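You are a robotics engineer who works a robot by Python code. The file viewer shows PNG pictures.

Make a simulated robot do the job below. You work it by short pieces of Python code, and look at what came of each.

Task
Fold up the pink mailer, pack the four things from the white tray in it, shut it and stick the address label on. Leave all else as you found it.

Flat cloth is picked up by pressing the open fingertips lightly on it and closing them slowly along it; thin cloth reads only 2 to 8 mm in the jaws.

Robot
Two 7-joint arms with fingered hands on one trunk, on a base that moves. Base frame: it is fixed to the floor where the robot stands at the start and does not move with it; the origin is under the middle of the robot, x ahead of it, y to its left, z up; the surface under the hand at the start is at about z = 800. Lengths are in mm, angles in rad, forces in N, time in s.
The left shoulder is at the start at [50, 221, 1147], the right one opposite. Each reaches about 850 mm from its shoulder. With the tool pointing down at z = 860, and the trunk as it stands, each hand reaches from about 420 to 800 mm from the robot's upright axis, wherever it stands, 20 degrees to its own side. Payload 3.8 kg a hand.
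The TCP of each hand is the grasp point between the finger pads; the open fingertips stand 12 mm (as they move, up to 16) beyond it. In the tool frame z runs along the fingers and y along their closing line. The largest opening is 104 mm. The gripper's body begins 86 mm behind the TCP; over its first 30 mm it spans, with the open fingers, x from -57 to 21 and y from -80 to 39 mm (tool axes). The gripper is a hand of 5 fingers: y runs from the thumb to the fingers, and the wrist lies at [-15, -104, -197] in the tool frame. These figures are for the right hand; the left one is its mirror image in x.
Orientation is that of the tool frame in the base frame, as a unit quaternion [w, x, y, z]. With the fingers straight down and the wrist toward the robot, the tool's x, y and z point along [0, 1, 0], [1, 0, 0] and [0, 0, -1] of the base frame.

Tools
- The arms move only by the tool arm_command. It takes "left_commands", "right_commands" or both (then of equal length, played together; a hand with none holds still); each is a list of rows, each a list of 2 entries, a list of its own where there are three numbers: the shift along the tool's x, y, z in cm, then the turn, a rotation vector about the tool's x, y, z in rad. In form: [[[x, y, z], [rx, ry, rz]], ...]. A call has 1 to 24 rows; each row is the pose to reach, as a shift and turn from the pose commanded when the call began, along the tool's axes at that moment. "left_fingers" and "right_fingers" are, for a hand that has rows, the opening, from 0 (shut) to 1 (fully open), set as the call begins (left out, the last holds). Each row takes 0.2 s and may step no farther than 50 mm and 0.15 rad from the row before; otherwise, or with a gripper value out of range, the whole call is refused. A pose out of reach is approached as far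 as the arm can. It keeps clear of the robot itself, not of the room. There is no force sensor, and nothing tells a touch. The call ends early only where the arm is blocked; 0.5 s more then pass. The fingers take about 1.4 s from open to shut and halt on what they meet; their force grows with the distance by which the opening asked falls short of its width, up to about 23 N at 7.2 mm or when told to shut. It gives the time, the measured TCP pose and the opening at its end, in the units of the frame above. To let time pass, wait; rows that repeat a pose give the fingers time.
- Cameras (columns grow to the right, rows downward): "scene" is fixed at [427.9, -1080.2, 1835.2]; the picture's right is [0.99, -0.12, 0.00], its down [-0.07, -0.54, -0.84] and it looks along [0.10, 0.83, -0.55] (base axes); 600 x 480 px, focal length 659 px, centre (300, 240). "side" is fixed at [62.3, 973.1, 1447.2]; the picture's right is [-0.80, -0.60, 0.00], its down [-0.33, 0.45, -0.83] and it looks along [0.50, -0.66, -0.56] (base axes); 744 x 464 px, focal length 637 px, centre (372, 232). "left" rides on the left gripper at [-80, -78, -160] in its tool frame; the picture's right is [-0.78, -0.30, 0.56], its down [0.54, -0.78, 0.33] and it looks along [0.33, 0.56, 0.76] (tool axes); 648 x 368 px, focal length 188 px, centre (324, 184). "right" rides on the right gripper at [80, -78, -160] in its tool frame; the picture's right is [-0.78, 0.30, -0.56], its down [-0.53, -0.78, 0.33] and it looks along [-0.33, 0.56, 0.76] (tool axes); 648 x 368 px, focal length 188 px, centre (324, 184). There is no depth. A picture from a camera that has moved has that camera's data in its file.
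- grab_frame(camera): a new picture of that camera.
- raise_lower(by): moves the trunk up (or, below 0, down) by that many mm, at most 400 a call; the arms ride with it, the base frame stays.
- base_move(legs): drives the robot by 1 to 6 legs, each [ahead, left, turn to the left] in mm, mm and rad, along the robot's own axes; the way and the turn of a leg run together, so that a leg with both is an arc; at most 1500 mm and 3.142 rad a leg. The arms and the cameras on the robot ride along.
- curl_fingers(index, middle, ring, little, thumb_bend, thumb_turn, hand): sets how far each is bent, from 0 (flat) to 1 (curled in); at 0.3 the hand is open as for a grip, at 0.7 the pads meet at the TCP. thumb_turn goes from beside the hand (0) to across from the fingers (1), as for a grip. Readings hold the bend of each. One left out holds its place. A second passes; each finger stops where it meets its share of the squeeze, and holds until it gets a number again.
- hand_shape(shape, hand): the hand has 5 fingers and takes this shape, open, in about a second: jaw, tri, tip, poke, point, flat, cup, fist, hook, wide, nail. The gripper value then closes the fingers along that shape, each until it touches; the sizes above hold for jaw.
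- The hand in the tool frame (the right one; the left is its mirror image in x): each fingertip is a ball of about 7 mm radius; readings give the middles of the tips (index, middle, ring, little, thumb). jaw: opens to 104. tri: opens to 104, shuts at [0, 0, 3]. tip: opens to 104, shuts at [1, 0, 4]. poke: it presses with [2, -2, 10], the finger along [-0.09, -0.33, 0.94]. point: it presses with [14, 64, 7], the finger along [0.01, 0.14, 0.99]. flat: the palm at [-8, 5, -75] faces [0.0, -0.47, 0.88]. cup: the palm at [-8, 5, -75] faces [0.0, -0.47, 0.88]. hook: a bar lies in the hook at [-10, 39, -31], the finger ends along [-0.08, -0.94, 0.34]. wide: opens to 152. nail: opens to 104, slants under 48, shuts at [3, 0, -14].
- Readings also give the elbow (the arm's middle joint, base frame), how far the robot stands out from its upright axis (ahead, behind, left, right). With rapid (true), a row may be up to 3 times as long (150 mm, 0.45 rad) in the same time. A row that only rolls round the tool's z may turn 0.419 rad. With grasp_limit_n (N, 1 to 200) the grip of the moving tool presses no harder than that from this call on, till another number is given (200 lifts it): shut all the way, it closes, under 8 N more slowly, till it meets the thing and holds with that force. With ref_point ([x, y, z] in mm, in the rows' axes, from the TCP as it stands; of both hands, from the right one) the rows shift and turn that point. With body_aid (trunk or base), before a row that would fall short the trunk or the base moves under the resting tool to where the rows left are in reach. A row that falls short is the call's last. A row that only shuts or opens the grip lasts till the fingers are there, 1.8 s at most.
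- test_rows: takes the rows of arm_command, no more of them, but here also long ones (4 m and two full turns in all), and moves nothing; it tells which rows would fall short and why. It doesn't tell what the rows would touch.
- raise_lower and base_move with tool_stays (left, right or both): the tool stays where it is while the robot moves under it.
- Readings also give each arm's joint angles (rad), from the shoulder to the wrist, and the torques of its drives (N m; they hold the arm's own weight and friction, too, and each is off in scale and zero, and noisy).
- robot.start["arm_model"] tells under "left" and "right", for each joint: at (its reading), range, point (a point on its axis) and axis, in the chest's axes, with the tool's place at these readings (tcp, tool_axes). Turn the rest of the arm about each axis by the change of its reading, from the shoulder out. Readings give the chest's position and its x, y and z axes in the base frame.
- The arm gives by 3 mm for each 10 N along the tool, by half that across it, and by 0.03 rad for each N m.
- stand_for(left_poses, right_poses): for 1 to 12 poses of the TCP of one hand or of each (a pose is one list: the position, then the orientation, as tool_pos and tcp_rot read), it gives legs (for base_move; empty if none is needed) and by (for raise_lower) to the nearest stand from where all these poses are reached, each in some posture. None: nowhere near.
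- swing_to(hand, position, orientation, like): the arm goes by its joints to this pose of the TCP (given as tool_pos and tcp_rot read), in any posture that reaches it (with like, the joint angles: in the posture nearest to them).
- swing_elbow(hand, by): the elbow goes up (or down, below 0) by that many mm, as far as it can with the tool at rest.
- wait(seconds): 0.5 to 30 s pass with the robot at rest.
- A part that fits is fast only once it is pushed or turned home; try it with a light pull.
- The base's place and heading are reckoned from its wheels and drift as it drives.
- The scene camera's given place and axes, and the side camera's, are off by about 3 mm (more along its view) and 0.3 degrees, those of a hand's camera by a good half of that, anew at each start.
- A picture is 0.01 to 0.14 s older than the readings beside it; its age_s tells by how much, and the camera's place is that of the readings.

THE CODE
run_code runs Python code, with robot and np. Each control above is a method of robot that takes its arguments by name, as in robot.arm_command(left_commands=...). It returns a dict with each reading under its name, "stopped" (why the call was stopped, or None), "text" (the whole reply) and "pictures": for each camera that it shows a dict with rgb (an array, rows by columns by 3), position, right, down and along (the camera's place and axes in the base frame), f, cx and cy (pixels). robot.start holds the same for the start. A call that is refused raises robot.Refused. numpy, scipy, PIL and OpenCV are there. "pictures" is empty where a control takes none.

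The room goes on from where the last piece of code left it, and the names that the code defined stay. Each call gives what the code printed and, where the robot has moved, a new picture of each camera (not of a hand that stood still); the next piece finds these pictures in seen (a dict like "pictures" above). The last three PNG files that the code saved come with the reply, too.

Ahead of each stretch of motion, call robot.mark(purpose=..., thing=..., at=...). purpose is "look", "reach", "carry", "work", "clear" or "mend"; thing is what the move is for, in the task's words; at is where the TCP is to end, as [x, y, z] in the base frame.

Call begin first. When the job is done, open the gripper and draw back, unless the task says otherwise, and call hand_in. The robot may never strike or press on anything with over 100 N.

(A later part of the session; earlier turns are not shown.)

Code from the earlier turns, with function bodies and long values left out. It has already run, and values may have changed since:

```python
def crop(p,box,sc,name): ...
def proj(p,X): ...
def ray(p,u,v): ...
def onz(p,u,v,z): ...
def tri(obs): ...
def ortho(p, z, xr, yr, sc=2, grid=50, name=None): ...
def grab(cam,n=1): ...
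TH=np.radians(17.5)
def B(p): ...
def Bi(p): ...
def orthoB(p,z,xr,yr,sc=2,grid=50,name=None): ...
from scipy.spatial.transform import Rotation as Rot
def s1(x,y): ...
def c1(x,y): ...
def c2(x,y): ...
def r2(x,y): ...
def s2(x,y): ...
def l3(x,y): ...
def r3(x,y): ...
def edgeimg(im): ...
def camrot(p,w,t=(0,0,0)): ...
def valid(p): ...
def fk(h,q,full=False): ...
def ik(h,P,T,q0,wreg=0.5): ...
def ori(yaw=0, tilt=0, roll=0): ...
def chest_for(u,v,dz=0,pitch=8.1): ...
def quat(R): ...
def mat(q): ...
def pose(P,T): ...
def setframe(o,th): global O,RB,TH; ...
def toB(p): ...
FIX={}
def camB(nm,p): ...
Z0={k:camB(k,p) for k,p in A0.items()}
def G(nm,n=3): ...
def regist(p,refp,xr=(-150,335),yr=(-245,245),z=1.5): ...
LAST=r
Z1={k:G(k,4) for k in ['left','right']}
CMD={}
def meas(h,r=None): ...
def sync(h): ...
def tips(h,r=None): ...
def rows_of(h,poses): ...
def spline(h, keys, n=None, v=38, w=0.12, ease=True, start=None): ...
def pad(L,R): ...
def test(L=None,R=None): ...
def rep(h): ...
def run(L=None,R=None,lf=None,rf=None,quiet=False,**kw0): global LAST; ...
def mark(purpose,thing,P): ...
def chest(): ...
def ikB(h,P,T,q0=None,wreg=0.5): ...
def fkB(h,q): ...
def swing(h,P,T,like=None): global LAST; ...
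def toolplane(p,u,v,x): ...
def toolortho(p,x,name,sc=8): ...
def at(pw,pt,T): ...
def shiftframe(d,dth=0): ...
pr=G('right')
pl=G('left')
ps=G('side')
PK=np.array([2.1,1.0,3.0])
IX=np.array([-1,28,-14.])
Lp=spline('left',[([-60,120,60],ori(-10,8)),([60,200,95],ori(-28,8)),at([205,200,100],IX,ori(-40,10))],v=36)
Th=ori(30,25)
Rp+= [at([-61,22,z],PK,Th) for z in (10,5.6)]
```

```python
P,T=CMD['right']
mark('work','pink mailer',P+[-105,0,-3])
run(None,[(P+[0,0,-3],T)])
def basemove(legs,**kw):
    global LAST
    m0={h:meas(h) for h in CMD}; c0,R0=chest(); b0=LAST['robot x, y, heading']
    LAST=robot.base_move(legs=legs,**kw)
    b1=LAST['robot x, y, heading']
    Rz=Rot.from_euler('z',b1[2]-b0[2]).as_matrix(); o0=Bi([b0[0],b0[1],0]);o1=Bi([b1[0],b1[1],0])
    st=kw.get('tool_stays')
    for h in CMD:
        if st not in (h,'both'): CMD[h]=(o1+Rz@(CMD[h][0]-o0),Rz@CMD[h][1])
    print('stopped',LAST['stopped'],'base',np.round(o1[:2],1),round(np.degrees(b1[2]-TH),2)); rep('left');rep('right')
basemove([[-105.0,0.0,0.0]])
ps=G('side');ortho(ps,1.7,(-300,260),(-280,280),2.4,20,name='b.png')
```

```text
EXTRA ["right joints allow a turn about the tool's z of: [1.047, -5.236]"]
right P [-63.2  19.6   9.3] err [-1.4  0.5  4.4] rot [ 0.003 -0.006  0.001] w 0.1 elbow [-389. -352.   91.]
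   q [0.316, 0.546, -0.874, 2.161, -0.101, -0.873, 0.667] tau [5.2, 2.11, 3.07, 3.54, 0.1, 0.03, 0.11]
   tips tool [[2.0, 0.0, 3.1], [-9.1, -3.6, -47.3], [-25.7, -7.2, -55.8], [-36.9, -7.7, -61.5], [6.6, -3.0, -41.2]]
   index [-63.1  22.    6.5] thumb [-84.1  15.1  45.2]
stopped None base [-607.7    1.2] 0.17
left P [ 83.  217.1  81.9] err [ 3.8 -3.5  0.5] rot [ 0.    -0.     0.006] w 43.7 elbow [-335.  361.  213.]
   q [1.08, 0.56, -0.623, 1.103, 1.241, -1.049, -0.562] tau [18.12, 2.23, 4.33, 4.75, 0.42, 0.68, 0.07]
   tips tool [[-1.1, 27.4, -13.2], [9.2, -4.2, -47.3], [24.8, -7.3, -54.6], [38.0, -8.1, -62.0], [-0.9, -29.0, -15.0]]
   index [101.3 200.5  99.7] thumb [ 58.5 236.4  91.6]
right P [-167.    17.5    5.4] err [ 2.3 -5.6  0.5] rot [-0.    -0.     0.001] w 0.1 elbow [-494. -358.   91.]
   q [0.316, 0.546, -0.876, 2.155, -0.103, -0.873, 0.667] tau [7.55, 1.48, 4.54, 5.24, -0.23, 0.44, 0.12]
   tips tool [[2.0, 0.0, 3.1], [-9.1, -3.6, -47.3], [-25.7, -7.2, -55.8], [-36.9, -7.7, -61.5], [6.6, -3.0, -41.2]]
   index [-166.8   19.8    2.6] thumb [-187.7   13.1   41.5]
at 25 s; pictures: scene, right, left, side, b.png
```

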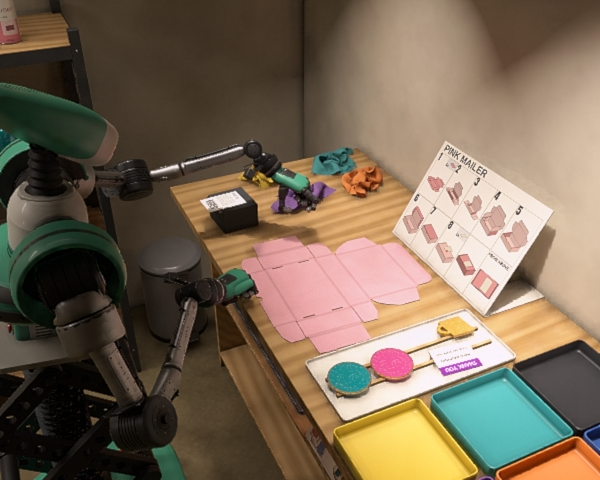

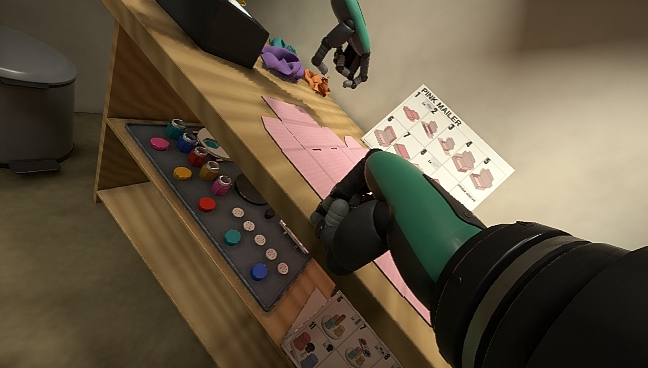

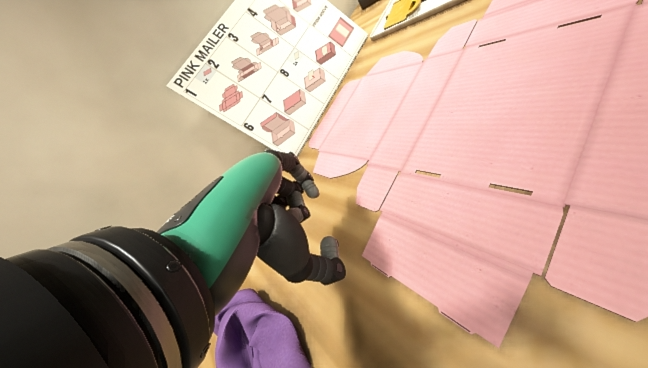

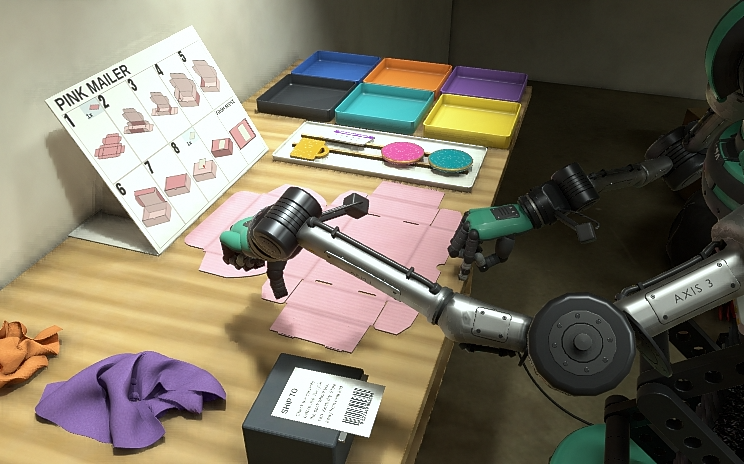

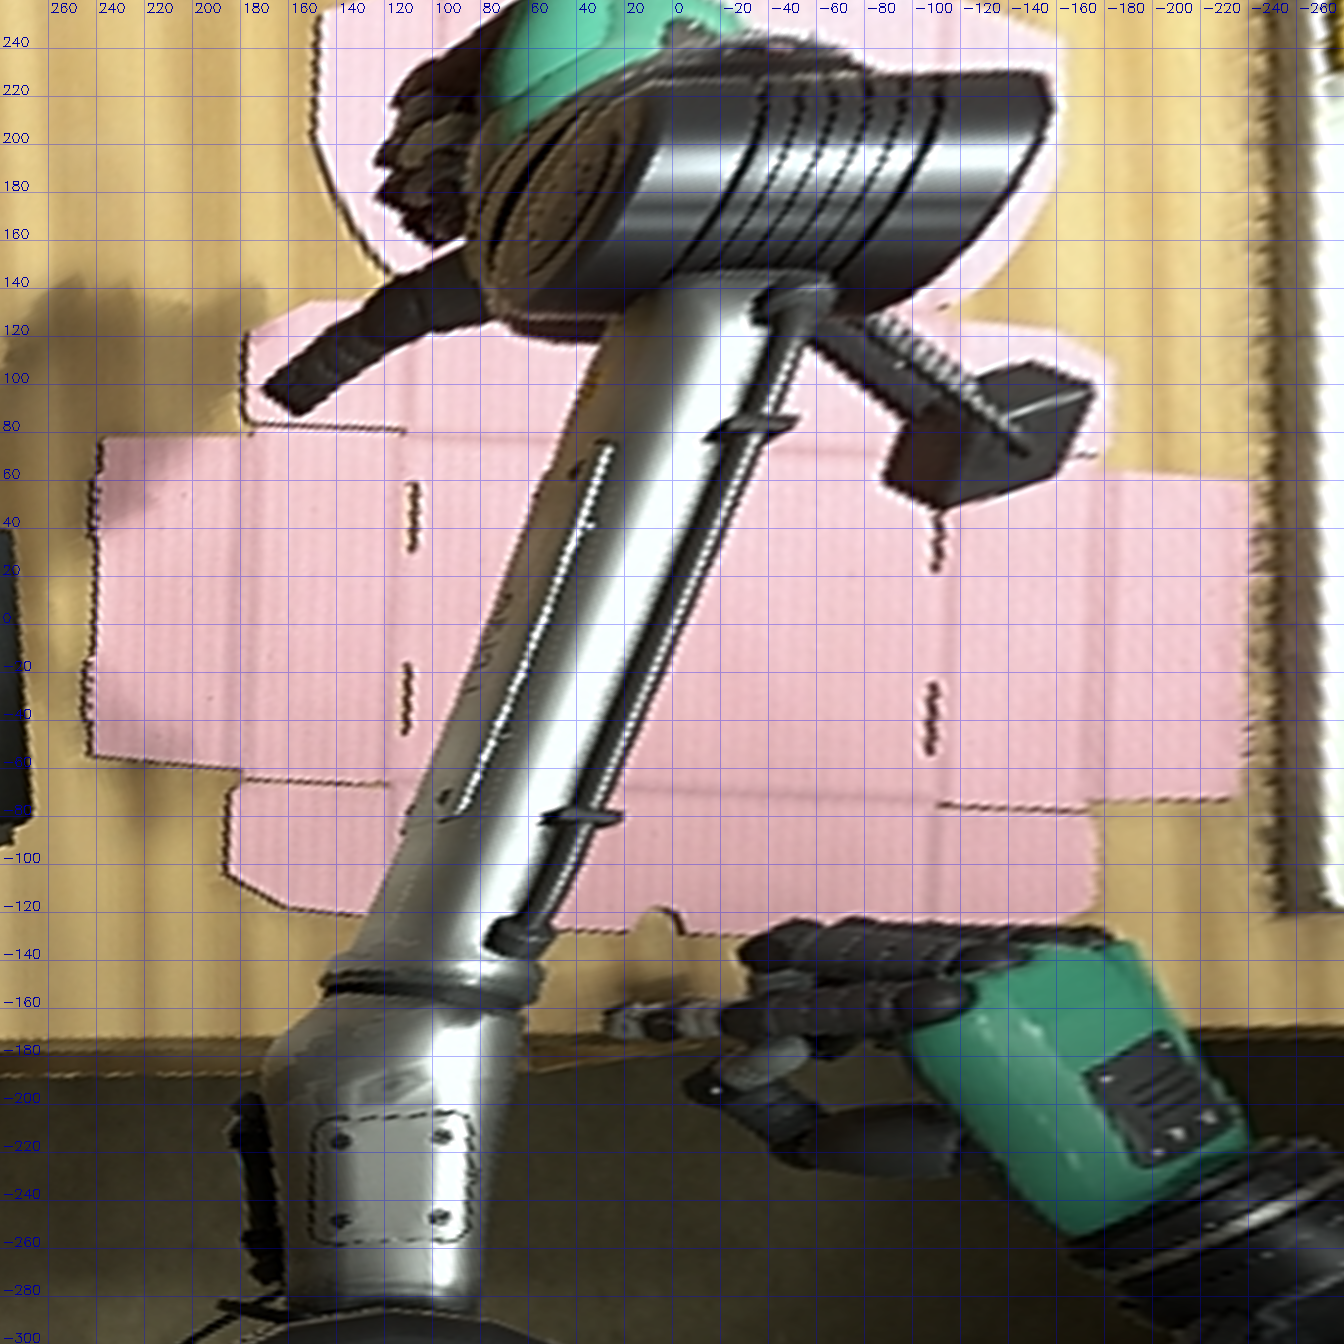

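```python
ps=G('side',6);crop(ps,(430,190,540,300),11,'a.png')
pr=G('right',4);pr2=dict(pr);pr2['rgb']=(255*(pr['rgb']/255.)**0.6).astype(np.uint8);crop(pr2,(280,140,400,290),8,'b.png')
pl=G('left',4);ortho(pl,1.7,(-200,340),(-280,280),2.4,20,name='c.png')
print(LAST['text'])
```

```text
time_s: 24.5
left_tool_pos: [611.9, 493.0, 884.4]
left_tcp_rot: [0.072, 0.825, 0.558, 0.049]
left_gripper_width: 43.7
left_shape: nail
left_bend: [0.63, 0.93, 0.95, 0.96, 0.41, 1.0]
left_fingertips: [[-1.1, 27.4, -13.2], [9.2, -4.2, -47.3], [24.8, -7.3, -54.6], [38.0, -8.1, -62.0], [-0.9, -29.0, -15.0]]
left_joint angles: [1.08, 0.56, -0.623, 1.103, 1.241, -1.049, -0.562]
left_joint torques: [18.12, 2.23, 4.33, 4.75, 0.42, 0.68, 0.07]
left_elbow: [169.7, 501.4, 1015.2]
right_tool_pos: [435.3, 226.2, 807.9]
right_tcp_rot: [0.078, 0.351, 0.911, 0.202]
right_gripper_width: 0.1
right_shape: poke
right_bend: [0.71, 0.93, 0.95, 0.96, 1.0, 1.0]
right_fingertips: [[2.0, 0.0, 3.1], [-9.1, -3.6, -47.3], [-25.7, -7.2, -55.8], [-36.9, -7.7, -61.5], [6.6, -3.0, -41.2]]
right_joint angles: [0.316, 0.546, -0.876, 2.155, -0.103, -0.873, 0.667]
right_joint torques: [7.55, 1.48, 4.54, 5.24, -0.23, 0.44, 0.12]
right_elbow: [239.6, -231.5, 893.2]
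trunk travel left (down, up): [-225.0, 231.0]
robot x, y, heading: [20.9, 75.4, 0.315]
stands out: [740.0, 371.0, 435.0, 420.0]
chest position: [31.5, 75.4, 1153.0]
chest axes: [[0.9417, 0.3057, -0.1405], [-0.3088, 0.9511, 0.0], [0.1337, 0.0434, 0.9901]]
at 25 s; pictures: a.png, b.png, c.png
```

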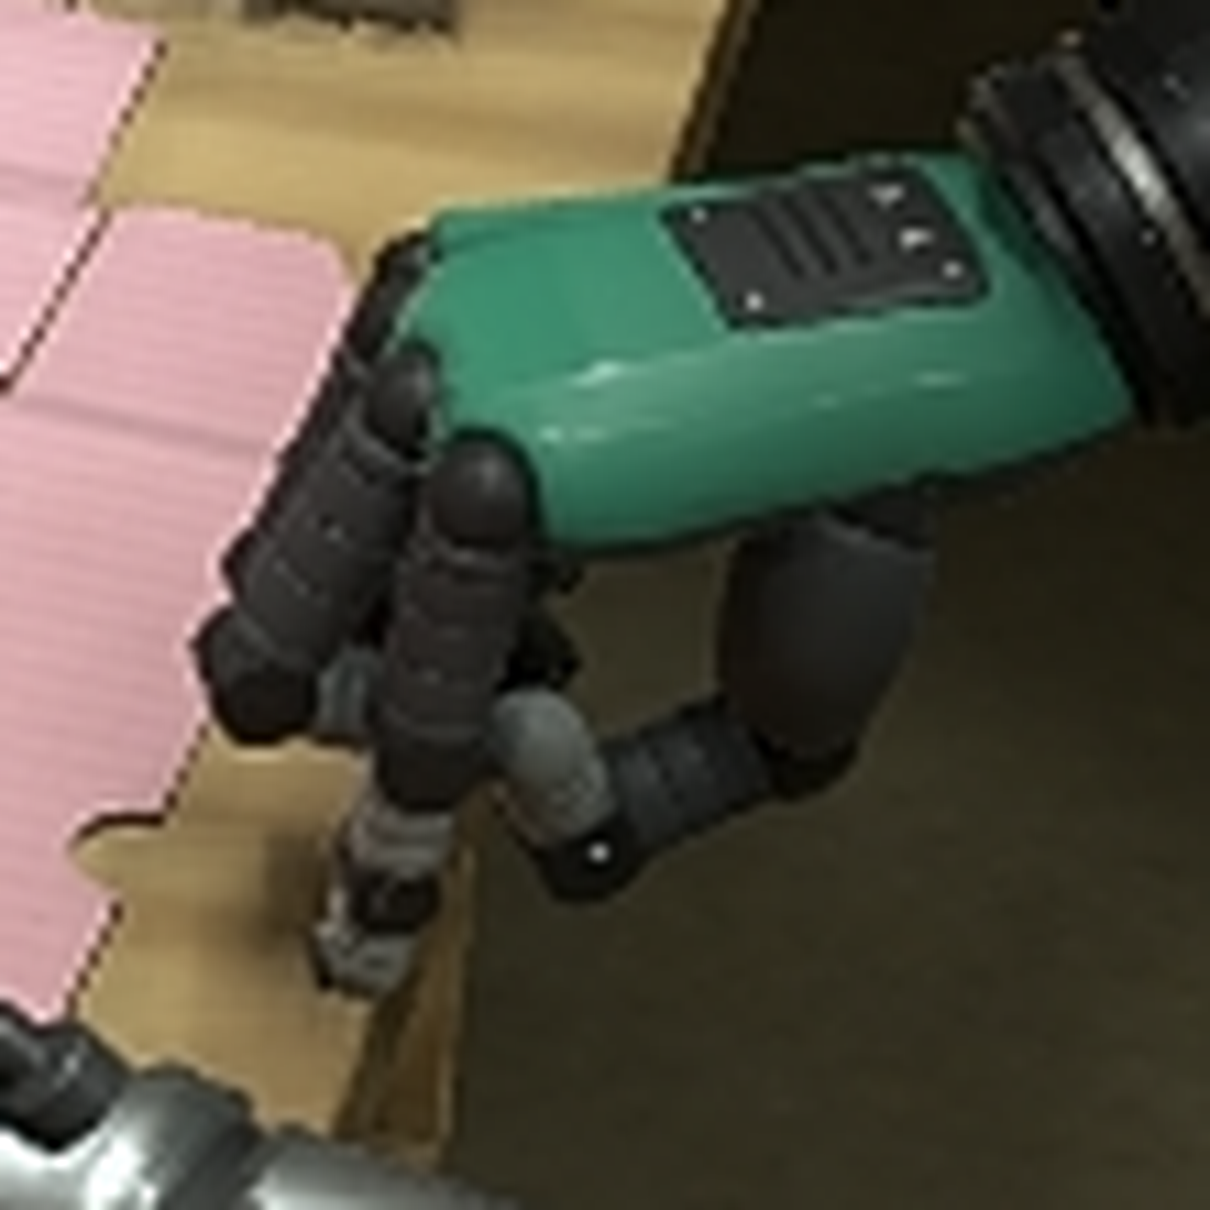

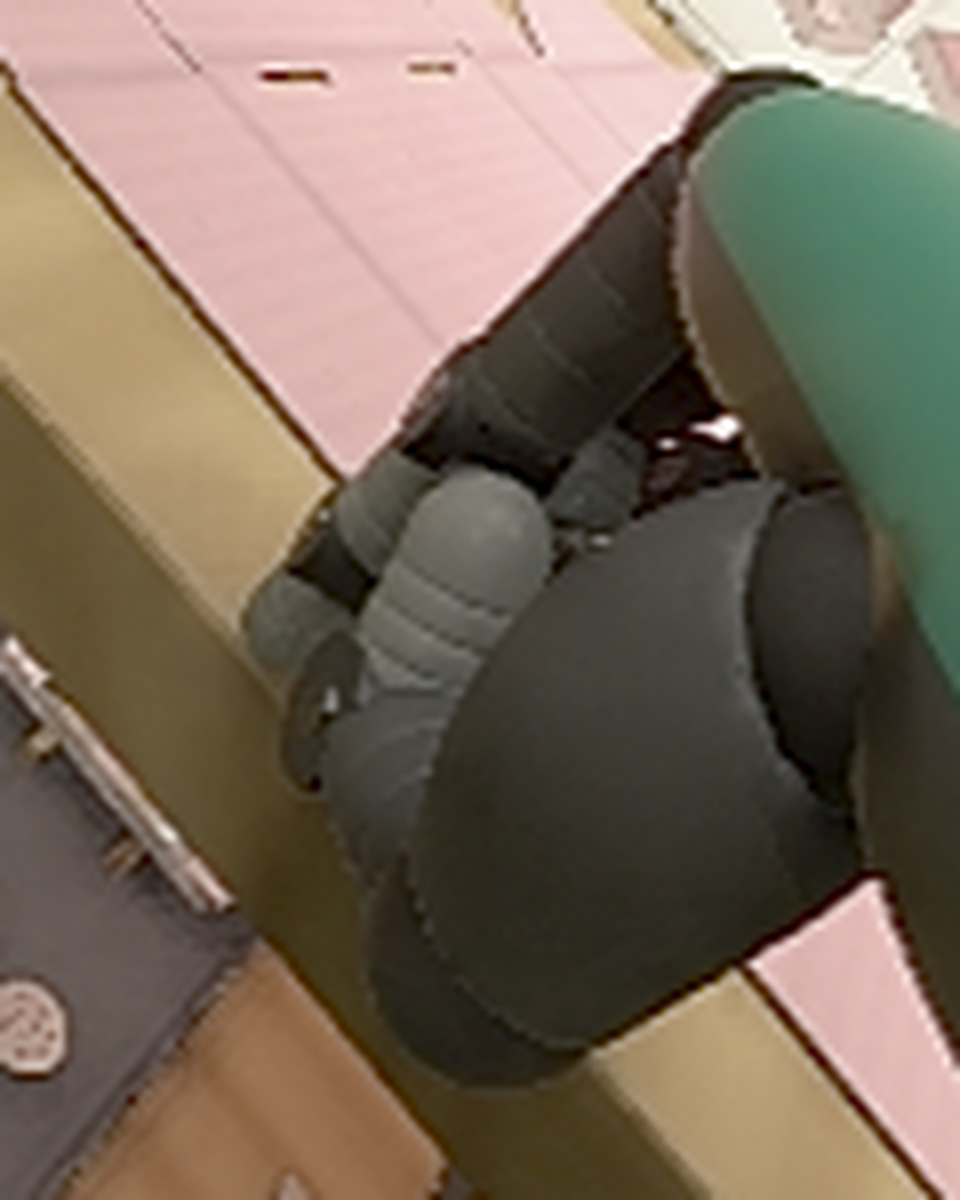

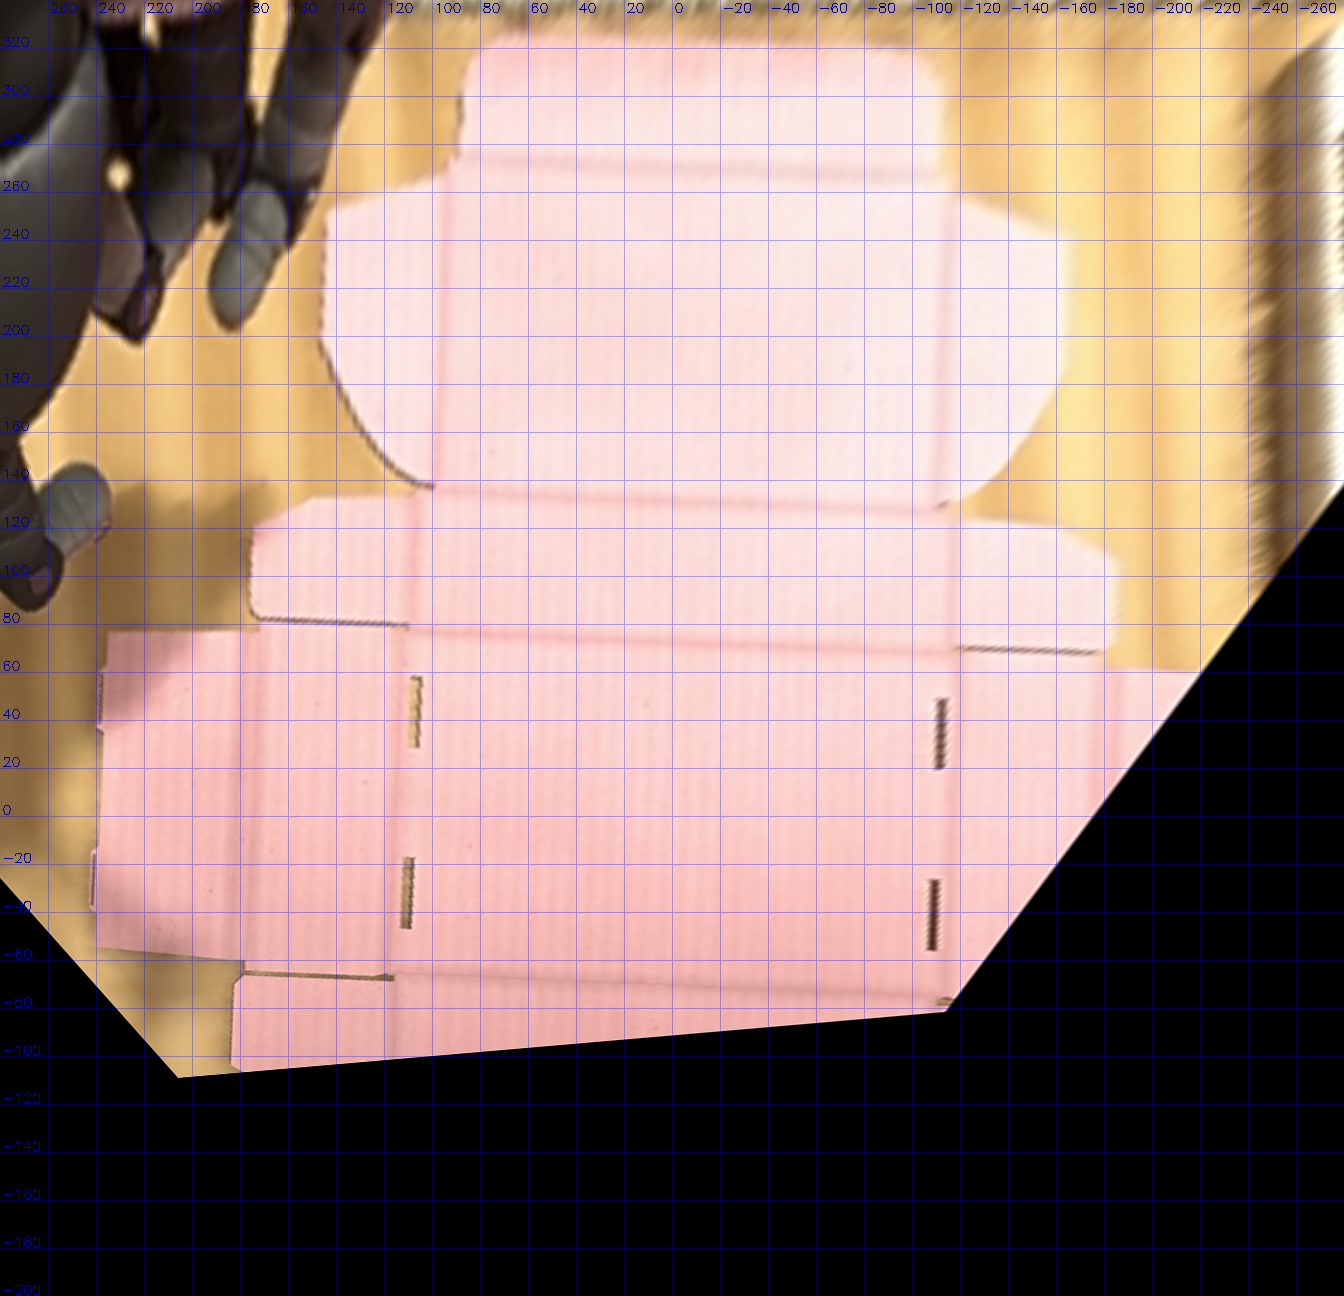

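```python
print('tip',tri([(ps,430+362/11,190+955/11),(pr,280+283/8,140+622/8)]))
print('thumb IP',tri([(ps,430+590/11,190+850/11),(pr,280+320/8,140+710/8)]))
def regist2(p,refp,init=(0,0,0),xr=(-150,335),yr=(-245,245),z=1.5,extra=None):
    # pose (u,v,deg) of the flat blank in picture p, against the start picture
    def moved(p,x):
        R=Rot.from_euler('z',x[2],degrees=True).as_matrix(); q=dict(p); q['position']=R.T@(p['position']-[x[0],x[1],0])
        for k in ['right','down','along']: q[k]=R.T@p[k]
        return q
    x=np.array(init,float)
    for i in range(3):
        cc,o,a=regist(moved(p,x),refp,xr,yr,z)
        R=Rot.from_euler('z',x[2],degrees=True).as_matrix()[:2,:2]
        x=np.r_[x[:2]+R@o,x[2]+a]
    return round(cc,3),np.round(x,2)
psc=G('scene',4)
for z in (0,1.5,3): print(z,'left',regist2(pl,Z0['left'],(1,0,-2.3),z=z))
print('scene',regist2(psc,Z0['scene'],(1,0,-2.3)))
# table edge from the pictures
crop(pr,(0,0,330,368),3.5,'a.png')
ortho(Z1['left'],0,(-220,-120),(-100,500),2.4,20,name='b.png')
ortho(Z0['right'],0,(-220,-120),(-400,150),2.4,20,name='c.png');
```

```text
tip (array([-166.41020303,   21.37421185,    2.69617172]), [array([0.2, 0.6]), array([ 1. , -0.2])])
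thumb IP (array([-196.9868977 ,   10.88288979,   21.79352792]), [array([0.3, 1. ]), array([ 2. , -0.4])])
0 left (0.994, array([ 0.28, -0.37, -2.18]))
1.5 left (0.993, array([ 0.3 ,  0.03, -2.16]))
3 left (0.992, array([ 0.22,  0.53, -2.13]))
scene (0.992, array([ 2.64,  1.03, -1.82]))
at 25 s; pictures: a.png, b.png, c.png
```

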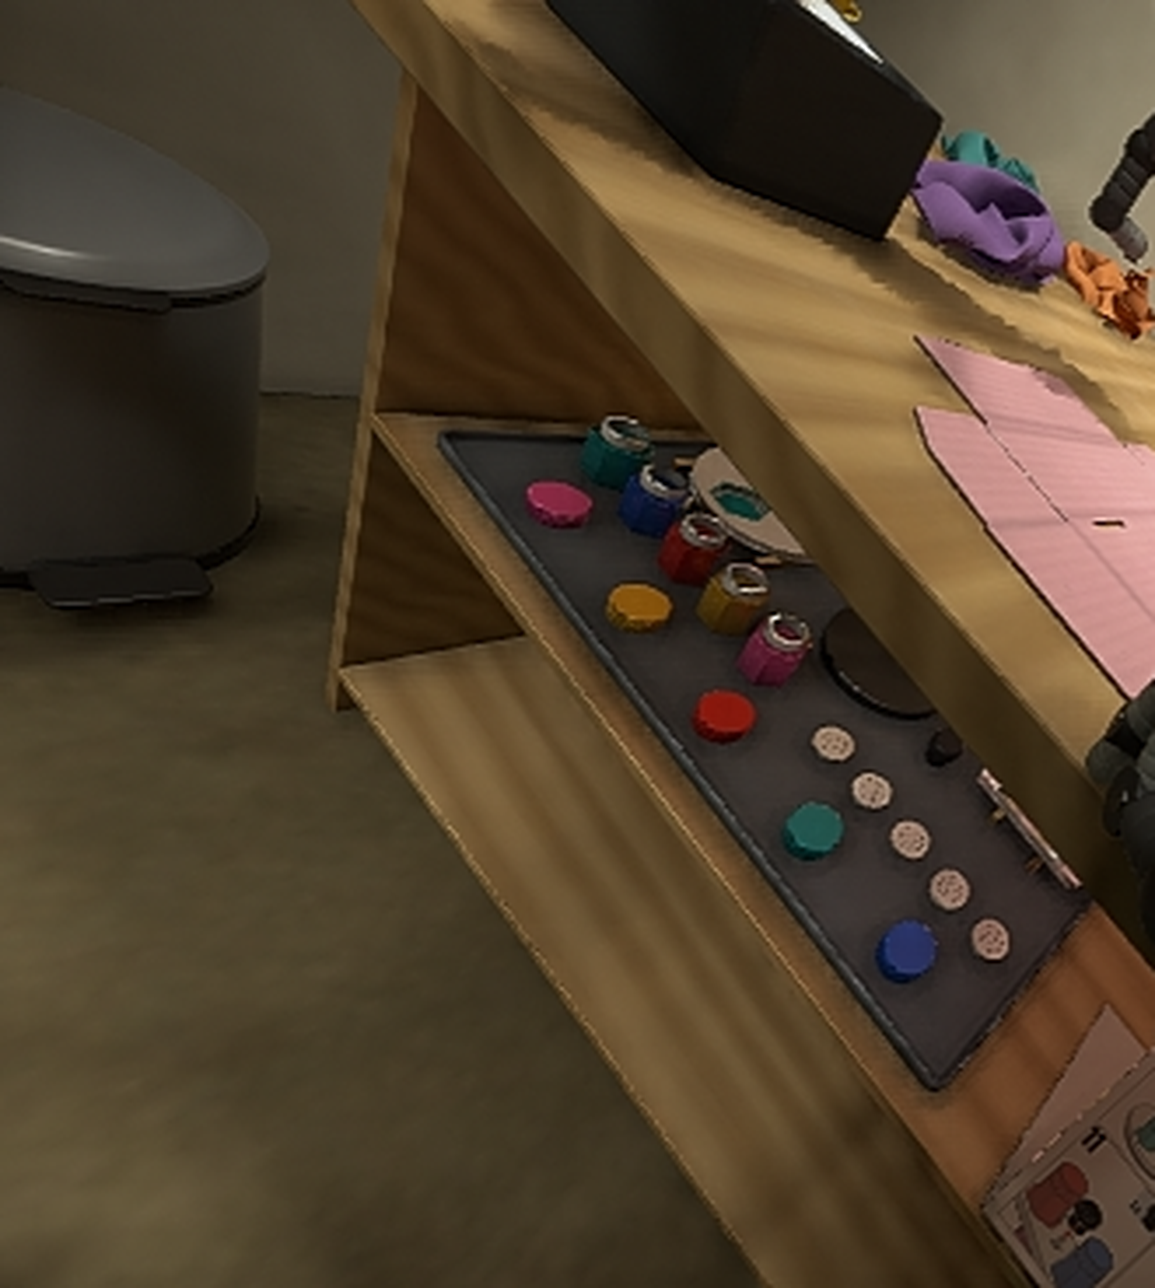

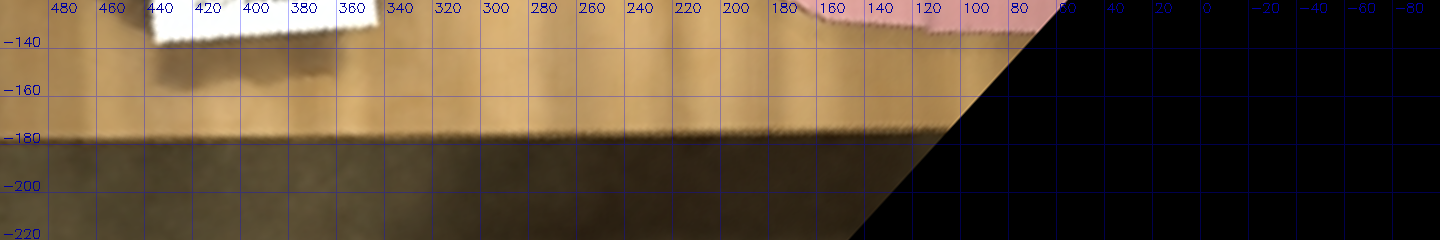

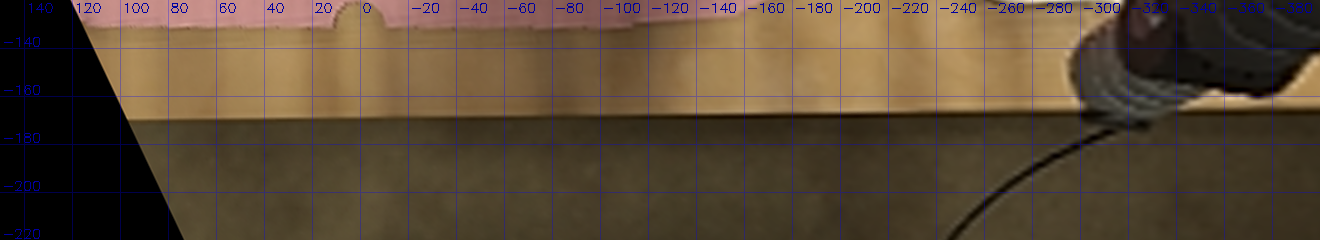

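```python
for z in (0,-2.5):
    print(z,[np.round(onz(pr,x/3.5,y/3.5,z),1).tolist() for x,y in [(420,30),(700,322),(1000,665),(1085,765)]])
for z in (1.5,0,-1.5):
    print(z,'ear corner',np.round(onz(pr,918/3.5,408/3.5,z),1),'wall corner',np.round(onz(pr,986/3.5,523/3.5,z),1),'slot',np.round(onz(pr,1110/3.5,523/3.5,z),1))
R2=Rot.from_euler('z',-2.16,degrees=True).as_matrix()
print(R2@[-113,180,0]+[.3,0,0],R2@[-131,113,0]+[.3,0,0],R2@[-38,110,0]+[.3,0,0])
crop(pr2,(250,90,340,230),9,'a.png')
crop(pl,(340,190,560,360),6,'b.png')
```

```text
0 [[-190.5, 349.1, 0.0], [-176.7, 213.0, 0.0], [-172.5, 64.0, 0.0], [-172.3, 24.8, 0.0]]
-2.5 [[-187.6, 356.1, -2.5], [-173.5, 217.1, -2.5], [-169.2, 64.9, -2.5], [-169.0, 24.9, -2.5]]
1.5 ear corner [-105.8  181.5    1.5] wall corner [-125.7  117.7    1.5] slot [-33.5 110.3   1.5]
0 ear corner [-102.9  183.6    0. ] wall corner [-123.1  119.     0. ] slot [-29.7 111.5   0. ]
-1.5 ear corner [-100.1  185.7   -1.5] wall corner [-120.5  120.3   -1.5] slot [-25.9 112.7  -1.5]
[-105.83547753  184.13109572    0.        ] [-126.34793027  117.85712434    0.        ] [-33.52707987 111.35406893   0.        ]
at 25 s; pictures: a.png, b.png
```

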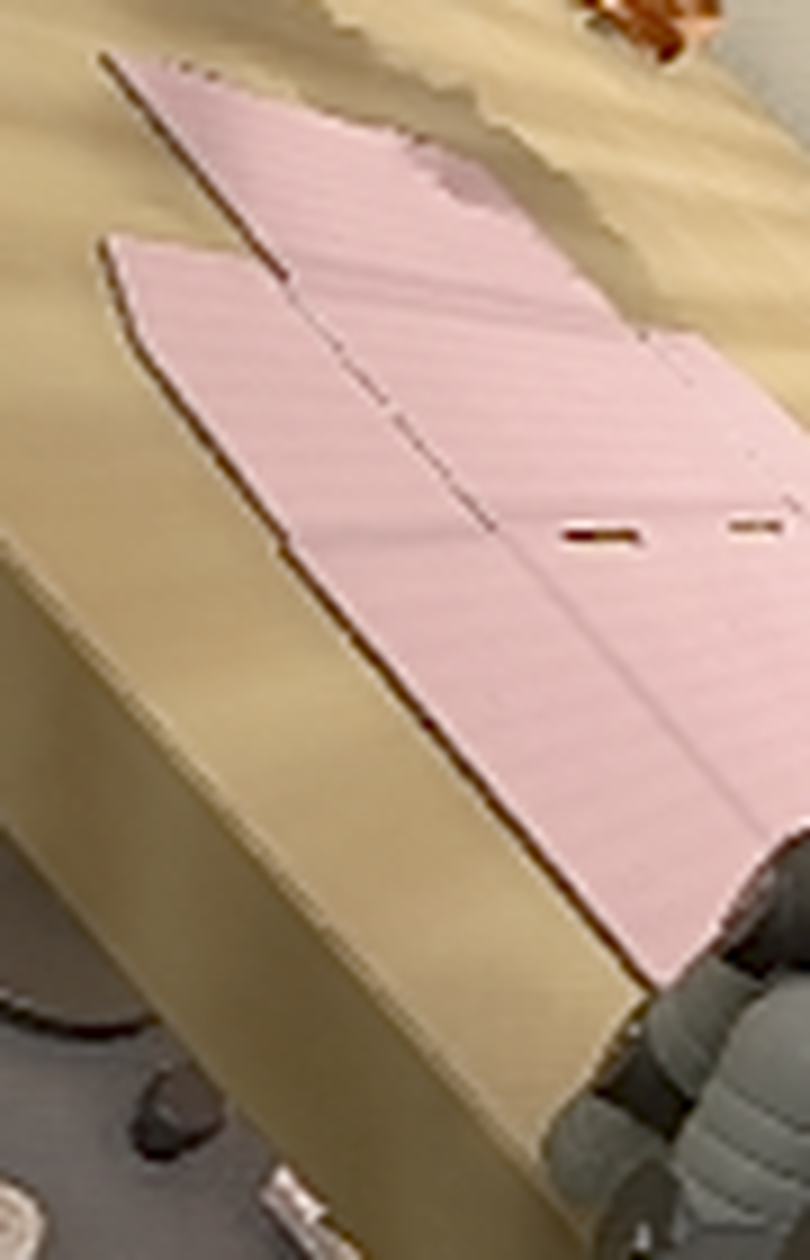

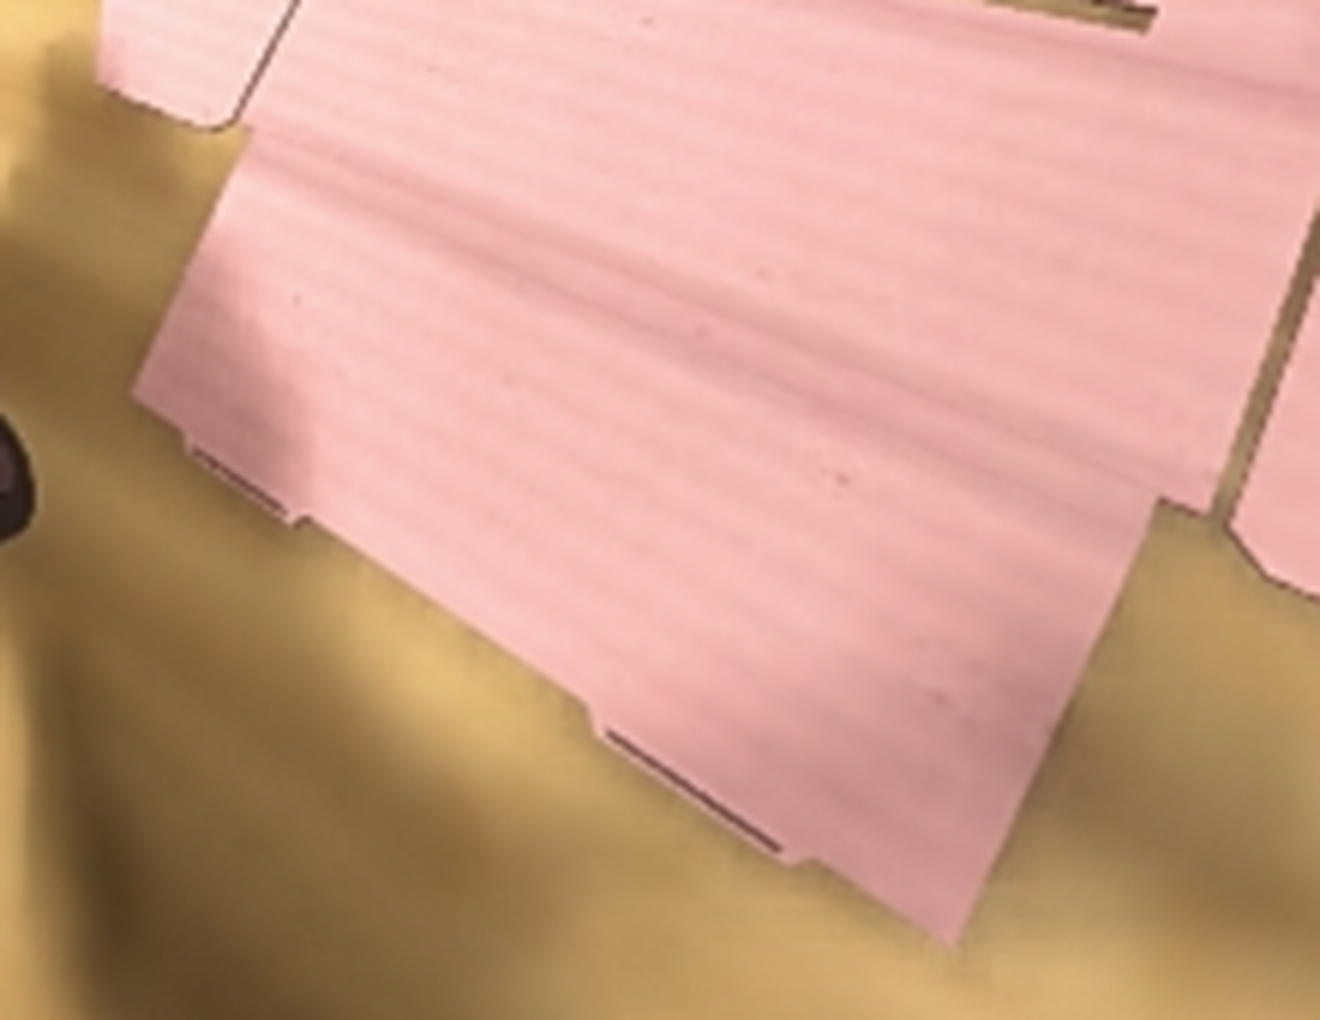

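```python
shiftframe([0,0,-2.5])   # table top is z=0 now; blank top about 3.6
for k in FIX: FIX[k]['position']=FIX[k]['position']+[0,0,2.0]
for k in Z0: Z0[k]['position']=Z0[k]['position']+[0,0,2.0]
ZB=3.5
sync('left');sync('right')
P,T=CMD['right']
mark('mend','pink mailer',[-166,20,-5])
run(None,spline('right',[(P+[0,-3,14],ori(27,21)),(P+[2,-10,32],ori(15,8))],n=4))
LAST=robot.hand_shape(shape='flat',hand='right'); rep('right'); print(np.round(tips('right'),1))
```

```text
EXTRA ["right joints allow a turn about the tool's z of: [1.047, -4.014]"]
right P [-167.1    9.3   40.7] err [-2.1  1.8  0.8] rot [-0.001  0.002 -0.   ] w 0.1 elbow [-448. -296.   84.]
   q [0.466, 0.318, -0.836, 2.149, -0.012, -1.485, 0.679] tau [10.61, -1.57, 4.73, 5.97, -0.35, 0.66, 0.17]
   tips tool [[1.7, -1.7, 3.0], [-9.1, -3.6, -47.3], [-25.7, -7.2, -55.8], [-36.9, -7.7, -61.5], [6.6, -3.0, -41.2]]
   index [-168.8   10.6   37.5] thumb [-177.1   13.5   81.1]
right P [-166.9    9.3   40.9] err [-1.9  1.9  1. ] rot [-0.001 -0.001 -0.   ] w 0.1 elbow [-448. -296.   84.]
   q [0.468, 0.318, -0.838, 2.149, -0.014, -1.485, 0.679] tau [10.8, -1.15, 4.71, 6.39, -0.49, 0.81, 0.24]
   tips tool [[10.5, 91.7, -19.0], [-10.6, 104.1, -16.9], [-33.3, 93.5, -17.8], [-53.9, 67.0, -26.5], [42.3, 54.9, -45.9]]
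   index [-84.4  42.3  72.5] thumb [-131.5   62.7   93.9]
[[ -84.4   42.3   72.5]
 [ -66.8   25.2   72.2]
 [ -71.2    0.5   71.6]
 [ -92.4  -26.5   76.6]
 [-131.5   62.7   93.9]]
at 27 s; pictures: scene, right, side
```

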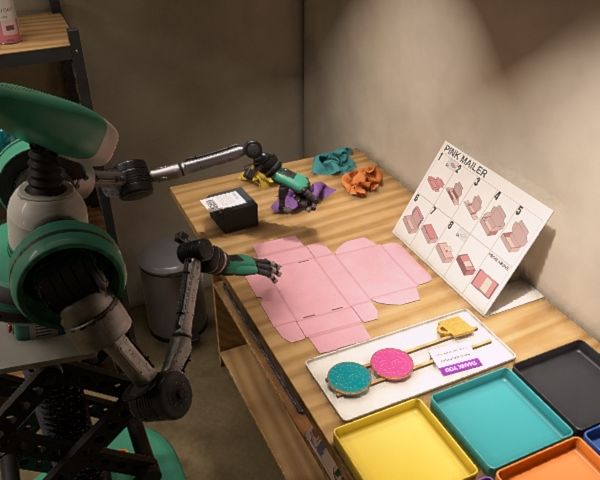

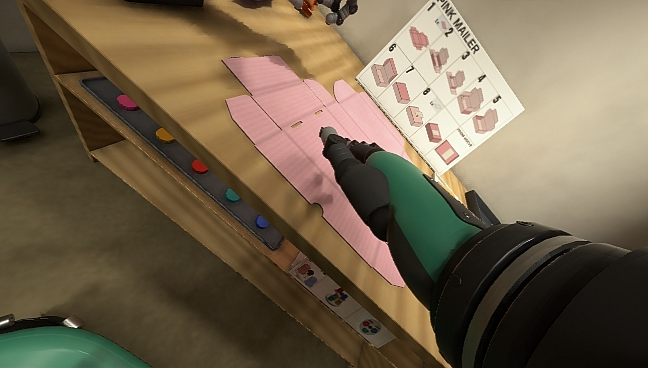

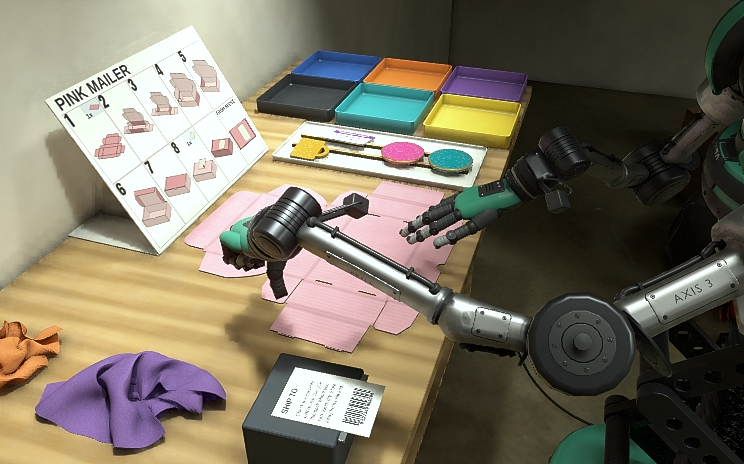

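```python
FM=np.array([-10.6,104.1,-16.9])
sync('right')
Tf=ori(5,7)
Rp=spline('right',[at([-65,12,25],FM,Tf),at([-65,10,7],FM,Tf)],v=20)
drag=[at([-65-s,10,7],FM,ori(5+2.7*s/125,7)) for s in (3,12,26,42,55,60)]
test(None,Rp+drag+[at([-190,10,5],FM,ori(7.7,7))])
mark('reach','pink mailer',Rp[-1][0])
run(None,Rp); print(np.round(tips('right'),1))
```

```text
every row is in reach
right fingertips at the last pose, as now bent (base frame): [[397.0, 225.0, 806.0], [417.0, 211.0, 805.0], [417.0, 187.0, 805.0], [401.0, 156.0, 810.0], [347.0, 237.0, 828.0]]
EXTRA ["right joints allow a turn about the tool's z of: [1.047, -4.189]"]
right P [-165.5   11.6  -23.3] err [ 1.3 -0.1 -0.8] rot [0.001 0.001 0.002] w 95.9 elbow [-467. -278.   73.]
   q [0.393, 0.271, -0.901, 1.998, -0.208, -1.424, 0.864] tau [9.39, -2.36, 4.09, 6.68, -0.4, 0.51, 0.13]
   tips tool [[11.0, 95.5, -23.7], [-11.7, 106.1, -20.0], [-33.2, 97.3, -24.2], [-54.2, 74.5, -36.6], [39.9, 56.7, -46.8]]
   index [-74.9  30.7  11.8] thumb [-118.6   55.8   30.1]
[[ -74.9   30.7   11.8]
 [ -62.     9.1    9.4]
 [ -69.3  -13.2   12.5]
 [ -91.4  -36.3   22. ]
 [-118.6   55.8   30.1]]
at 28 s; pictures: scene, right, side
```

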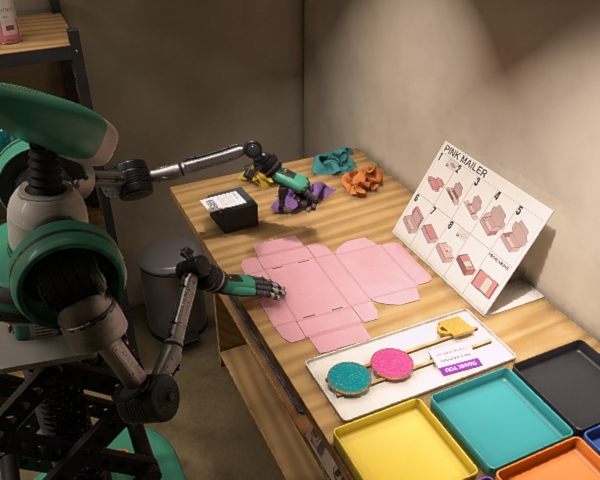

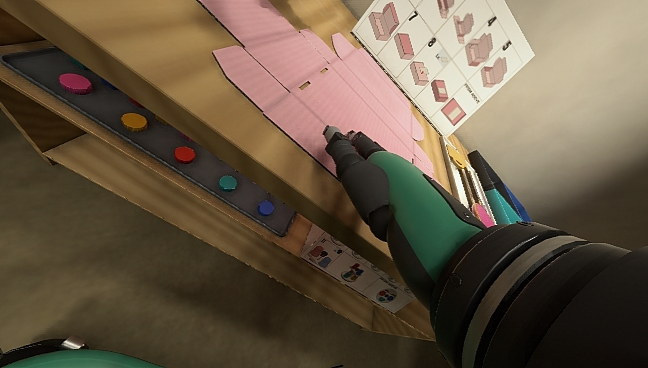

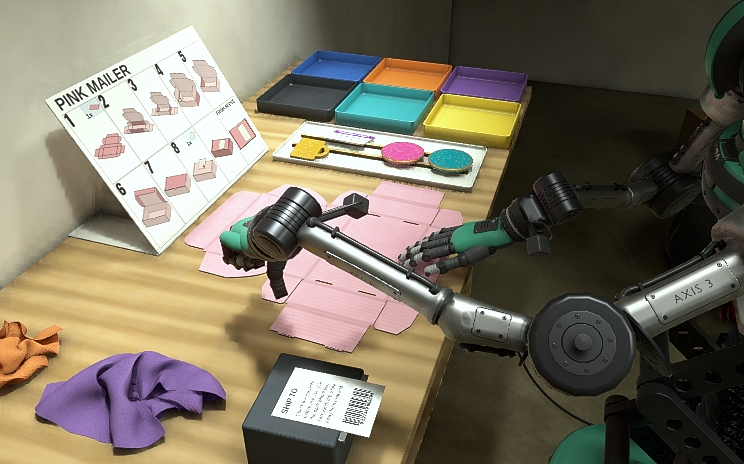

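```python
FM=np.array([-11.7,106.1,-20.0])
sync('right');P,T=CMD['right']; t0=P+T@FM
mark('work','pink mailer',P+[-125,0,-5])
run(None,[at(t0+[-1,0,-5],FM,T)]); print(np.round(tips('right'),1))
t0=t0+[-1,0,-5]
run(None,[at(t0+[-s,0,0],FM,ori(5+2.7*s/125,7)) for s in (3,12,26,42,55,60)]); print(np.round(tips('right'),1))
psc=G('scene',3); print(regist2(psc,Z0['scene'],(-55,0,-1),z=ZB))
```

```text
EXTRA ["right joints allow a turn about the tool's z of: [1.047, -4.189]"]
right P [-165.5   11.3  -26.4] err [ 1.  -0.3  1.9] rot [ 0.002 -0.009  0.   ] w 95.9 elbow [-469. -280.   73.]
   q [0.387, 0.279, -0.908, 1.995, -0.216, -1.41, 0.874] tau [8.4, -1.19, 3.45, 5.68, -0.33, 0.39, 0.25]
   tips tool [[11.0, 95.5, -23.7], [-11.3, 107.7, -21.9], [-33.2, 97.3, -24.2], [-54.2, 74.5, -36.6], [39.9, 56.7, -46.8]]
   index [-75.2  30.3   9.5] thumb [-119.1   55.4   27.5]
[[ -75.2   30.3    9.5]
 [ -61.     9.2    9.3]
 [ -69.6  -13.6   10.2]
 [ -91.8  -36.7   19.5]
 [-119.1   55.4   27.5]]
EXTRA ["right joints allow a turn about the tool's z of: [1.047, -4.538]"]
right P [-225.6    9.3  -26.6] err [ 0.9 -0.1  1.8] rot [ 0.004 -0.01  -0.006] w 95.9 elbow [-507. -301.   69.]
   q [0.265, 0.344, -0.972, 2.159, -0.318, -1.456, 0.915] tau [5.28, -0.65, 1.86, 5.68, -0.04, 0.09, 0.22]
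   tips tool [[11.0, 95.5, -23.7], [-10.8, 107.8, -20.2], [-33.2, 97.3, -24.2], [-54.2, 74.5, -36.6], [39.9, 56.7, -46.8]]
   index [-135.7   29.6    9.5] thumb [-180.    54.    27.4]
[[-135.7   29.6    9.5]
 [-120.9    9.2    7.6]
 [-129.4  -14.2   10.1]
 [-151.4  -37.6   19.4]
 [-180.    54.    27.4]]
(0.992, array([ 2.62,  1.09, -1.85]))
at 31 s; pictures: scene, right, side
```

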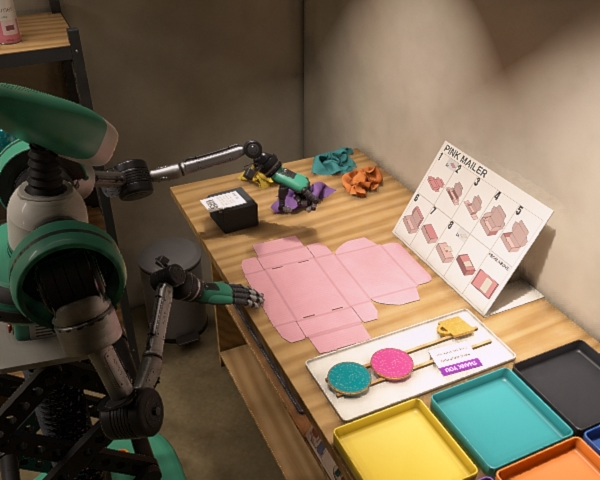

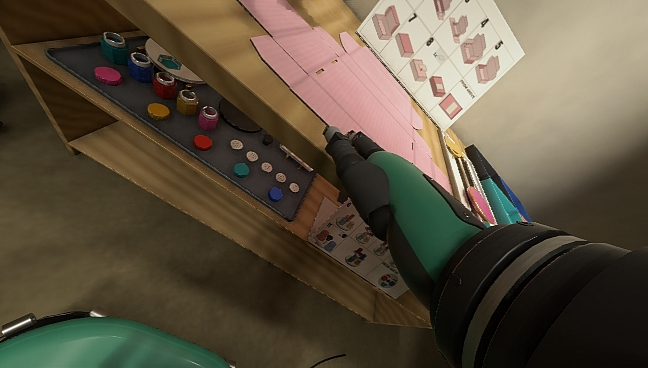

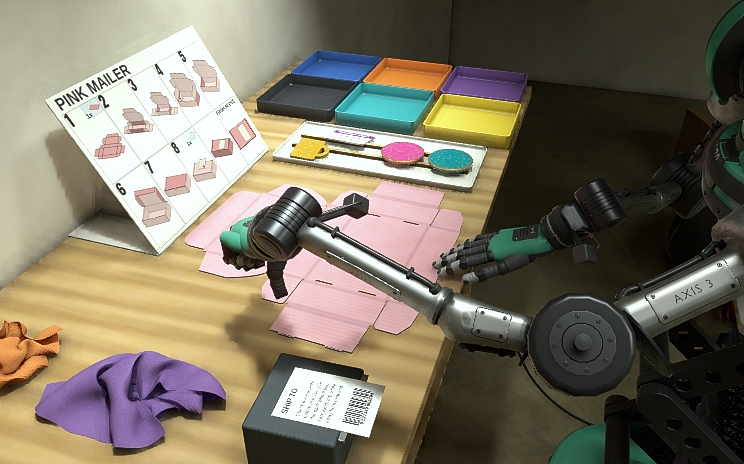

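```python
sync('left');sync('right')
IX=np.array([-1.1,27.6,-13.5])
Tl=ori(-10,-7); Tr=ori(5,-25)
Rp=spline('right',[at([-118,0,30],FM,ori(7,4)),at([-20,-130,50],FM,ori(6,-12)),at([72,-205,30],FM,Tr),at([76,-209,12],FM,Tr)],v=40)
Rp+=[at([76,-209,5.5],FM,Tr)]
Lp=spline('left',[at([95,205,35],IX,ori(-14,-5)),at([90,206,13],IX,Tl)],n=len(Rp)-1)
Lp+=[at([90,206,7.5],IX,Tl)]
Ld=spline('left',[at([-53.3,209,7.5],IX,Tl)],n=9,start=Lp[-1]); Rd=spline('right',[at([-48.2,-207,5.5],FM,Tr)],n=9,start=Rp[-1])
print(len(Rp)); test(Lp+Ld,Rp+Rd)
mark('mend','pink mailer',Rp[-1][0])
run(Lp,Rp); print(np.round(tips('right'),1))
pl=G('left');crop(pl,(240,130,440,300),6,'a.png')
ps=G('side');crop(ps,(240,130,500,370),5,'b.png')
```

```text
11
every row is in reach
left fingertips at the last pose, as now bent (base frame): [[483.0, 442.0, 808.0], [455.0, 448.0, 844.0], [450.0, 464.0, 853.0], [449.0, 475.0, 860.0], [426.0, 434.0, 816.0]]
right fingertips at the last pose, as now bent (base frame): [[602.0, 68.0, 812.0], [618.0, 51.0, 803.0], [621.0, 28.0, 811.0], [615.0, 2.0, 831.0], [567.0, 85.0, 849.0]]
EXTRA ["left joints allow a turn about the tool's z of: [0.698, -1.396]", "right joints allow a turn about the tool's z of: [1.047, -1.047]"]
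left P [ 59.8 211.3  -2.8] err [-1.8 -0.8 -0.3] rot [ 0.004 -0.004 -0.005] w 43.7 elbow [-328.  330.  203.]
   q [1.059, 0.473, -0.791, 1.096, 0.761, -1.131, 0.201] tau [18.31, 1.82, 4.14, 4.82, -0.33, 0.54, 0.12]
   tips tool [[-1.1, 27.4, -13.2], [9.2, -4.2, -47.3], [24.8, -7.3, -54.6], [38.0, -8.1, -62.0], [-0.9, -29.0, -15.0]]
   index [ 87.9 205.    7.1] thumb [ 33.  215.1  15.5]
right P [ -26.4 -205.1   31.6] err [ 2.8  1.4 -0.6] rot [-0.005 -0.009  0.009] w 95.9 elbow [-345. -307.  163.]
   q [0.904, 0.325, -0.417, 1.316, 0.499, -1.717, 0.209] tau [16.16, 2.13, 4.32, 4.87, 0.06, 0.36, 0.19]
   tips tool [[12.3, 95.4, -25.1], [-10.8, 107.8, -20.2], [-33.2, 97.3, -24.2], [-54.2, 74.5, -36.6], [39.9, 56.7, -46.8]]
   index [  69.2 -183.6   14.8] thumb [  40.4 -158.4   50.4]
[[  69.2 -183.6   14.8]
 [  80.6 -205.8    5.3]
 [  74.9 -228.8   13.5]
 [  61.4 -251.    34.3]
 [  40.4 -158.4   50.4]]
at 34 s; pictures: scene, right, left, side, a.png, b.png
```

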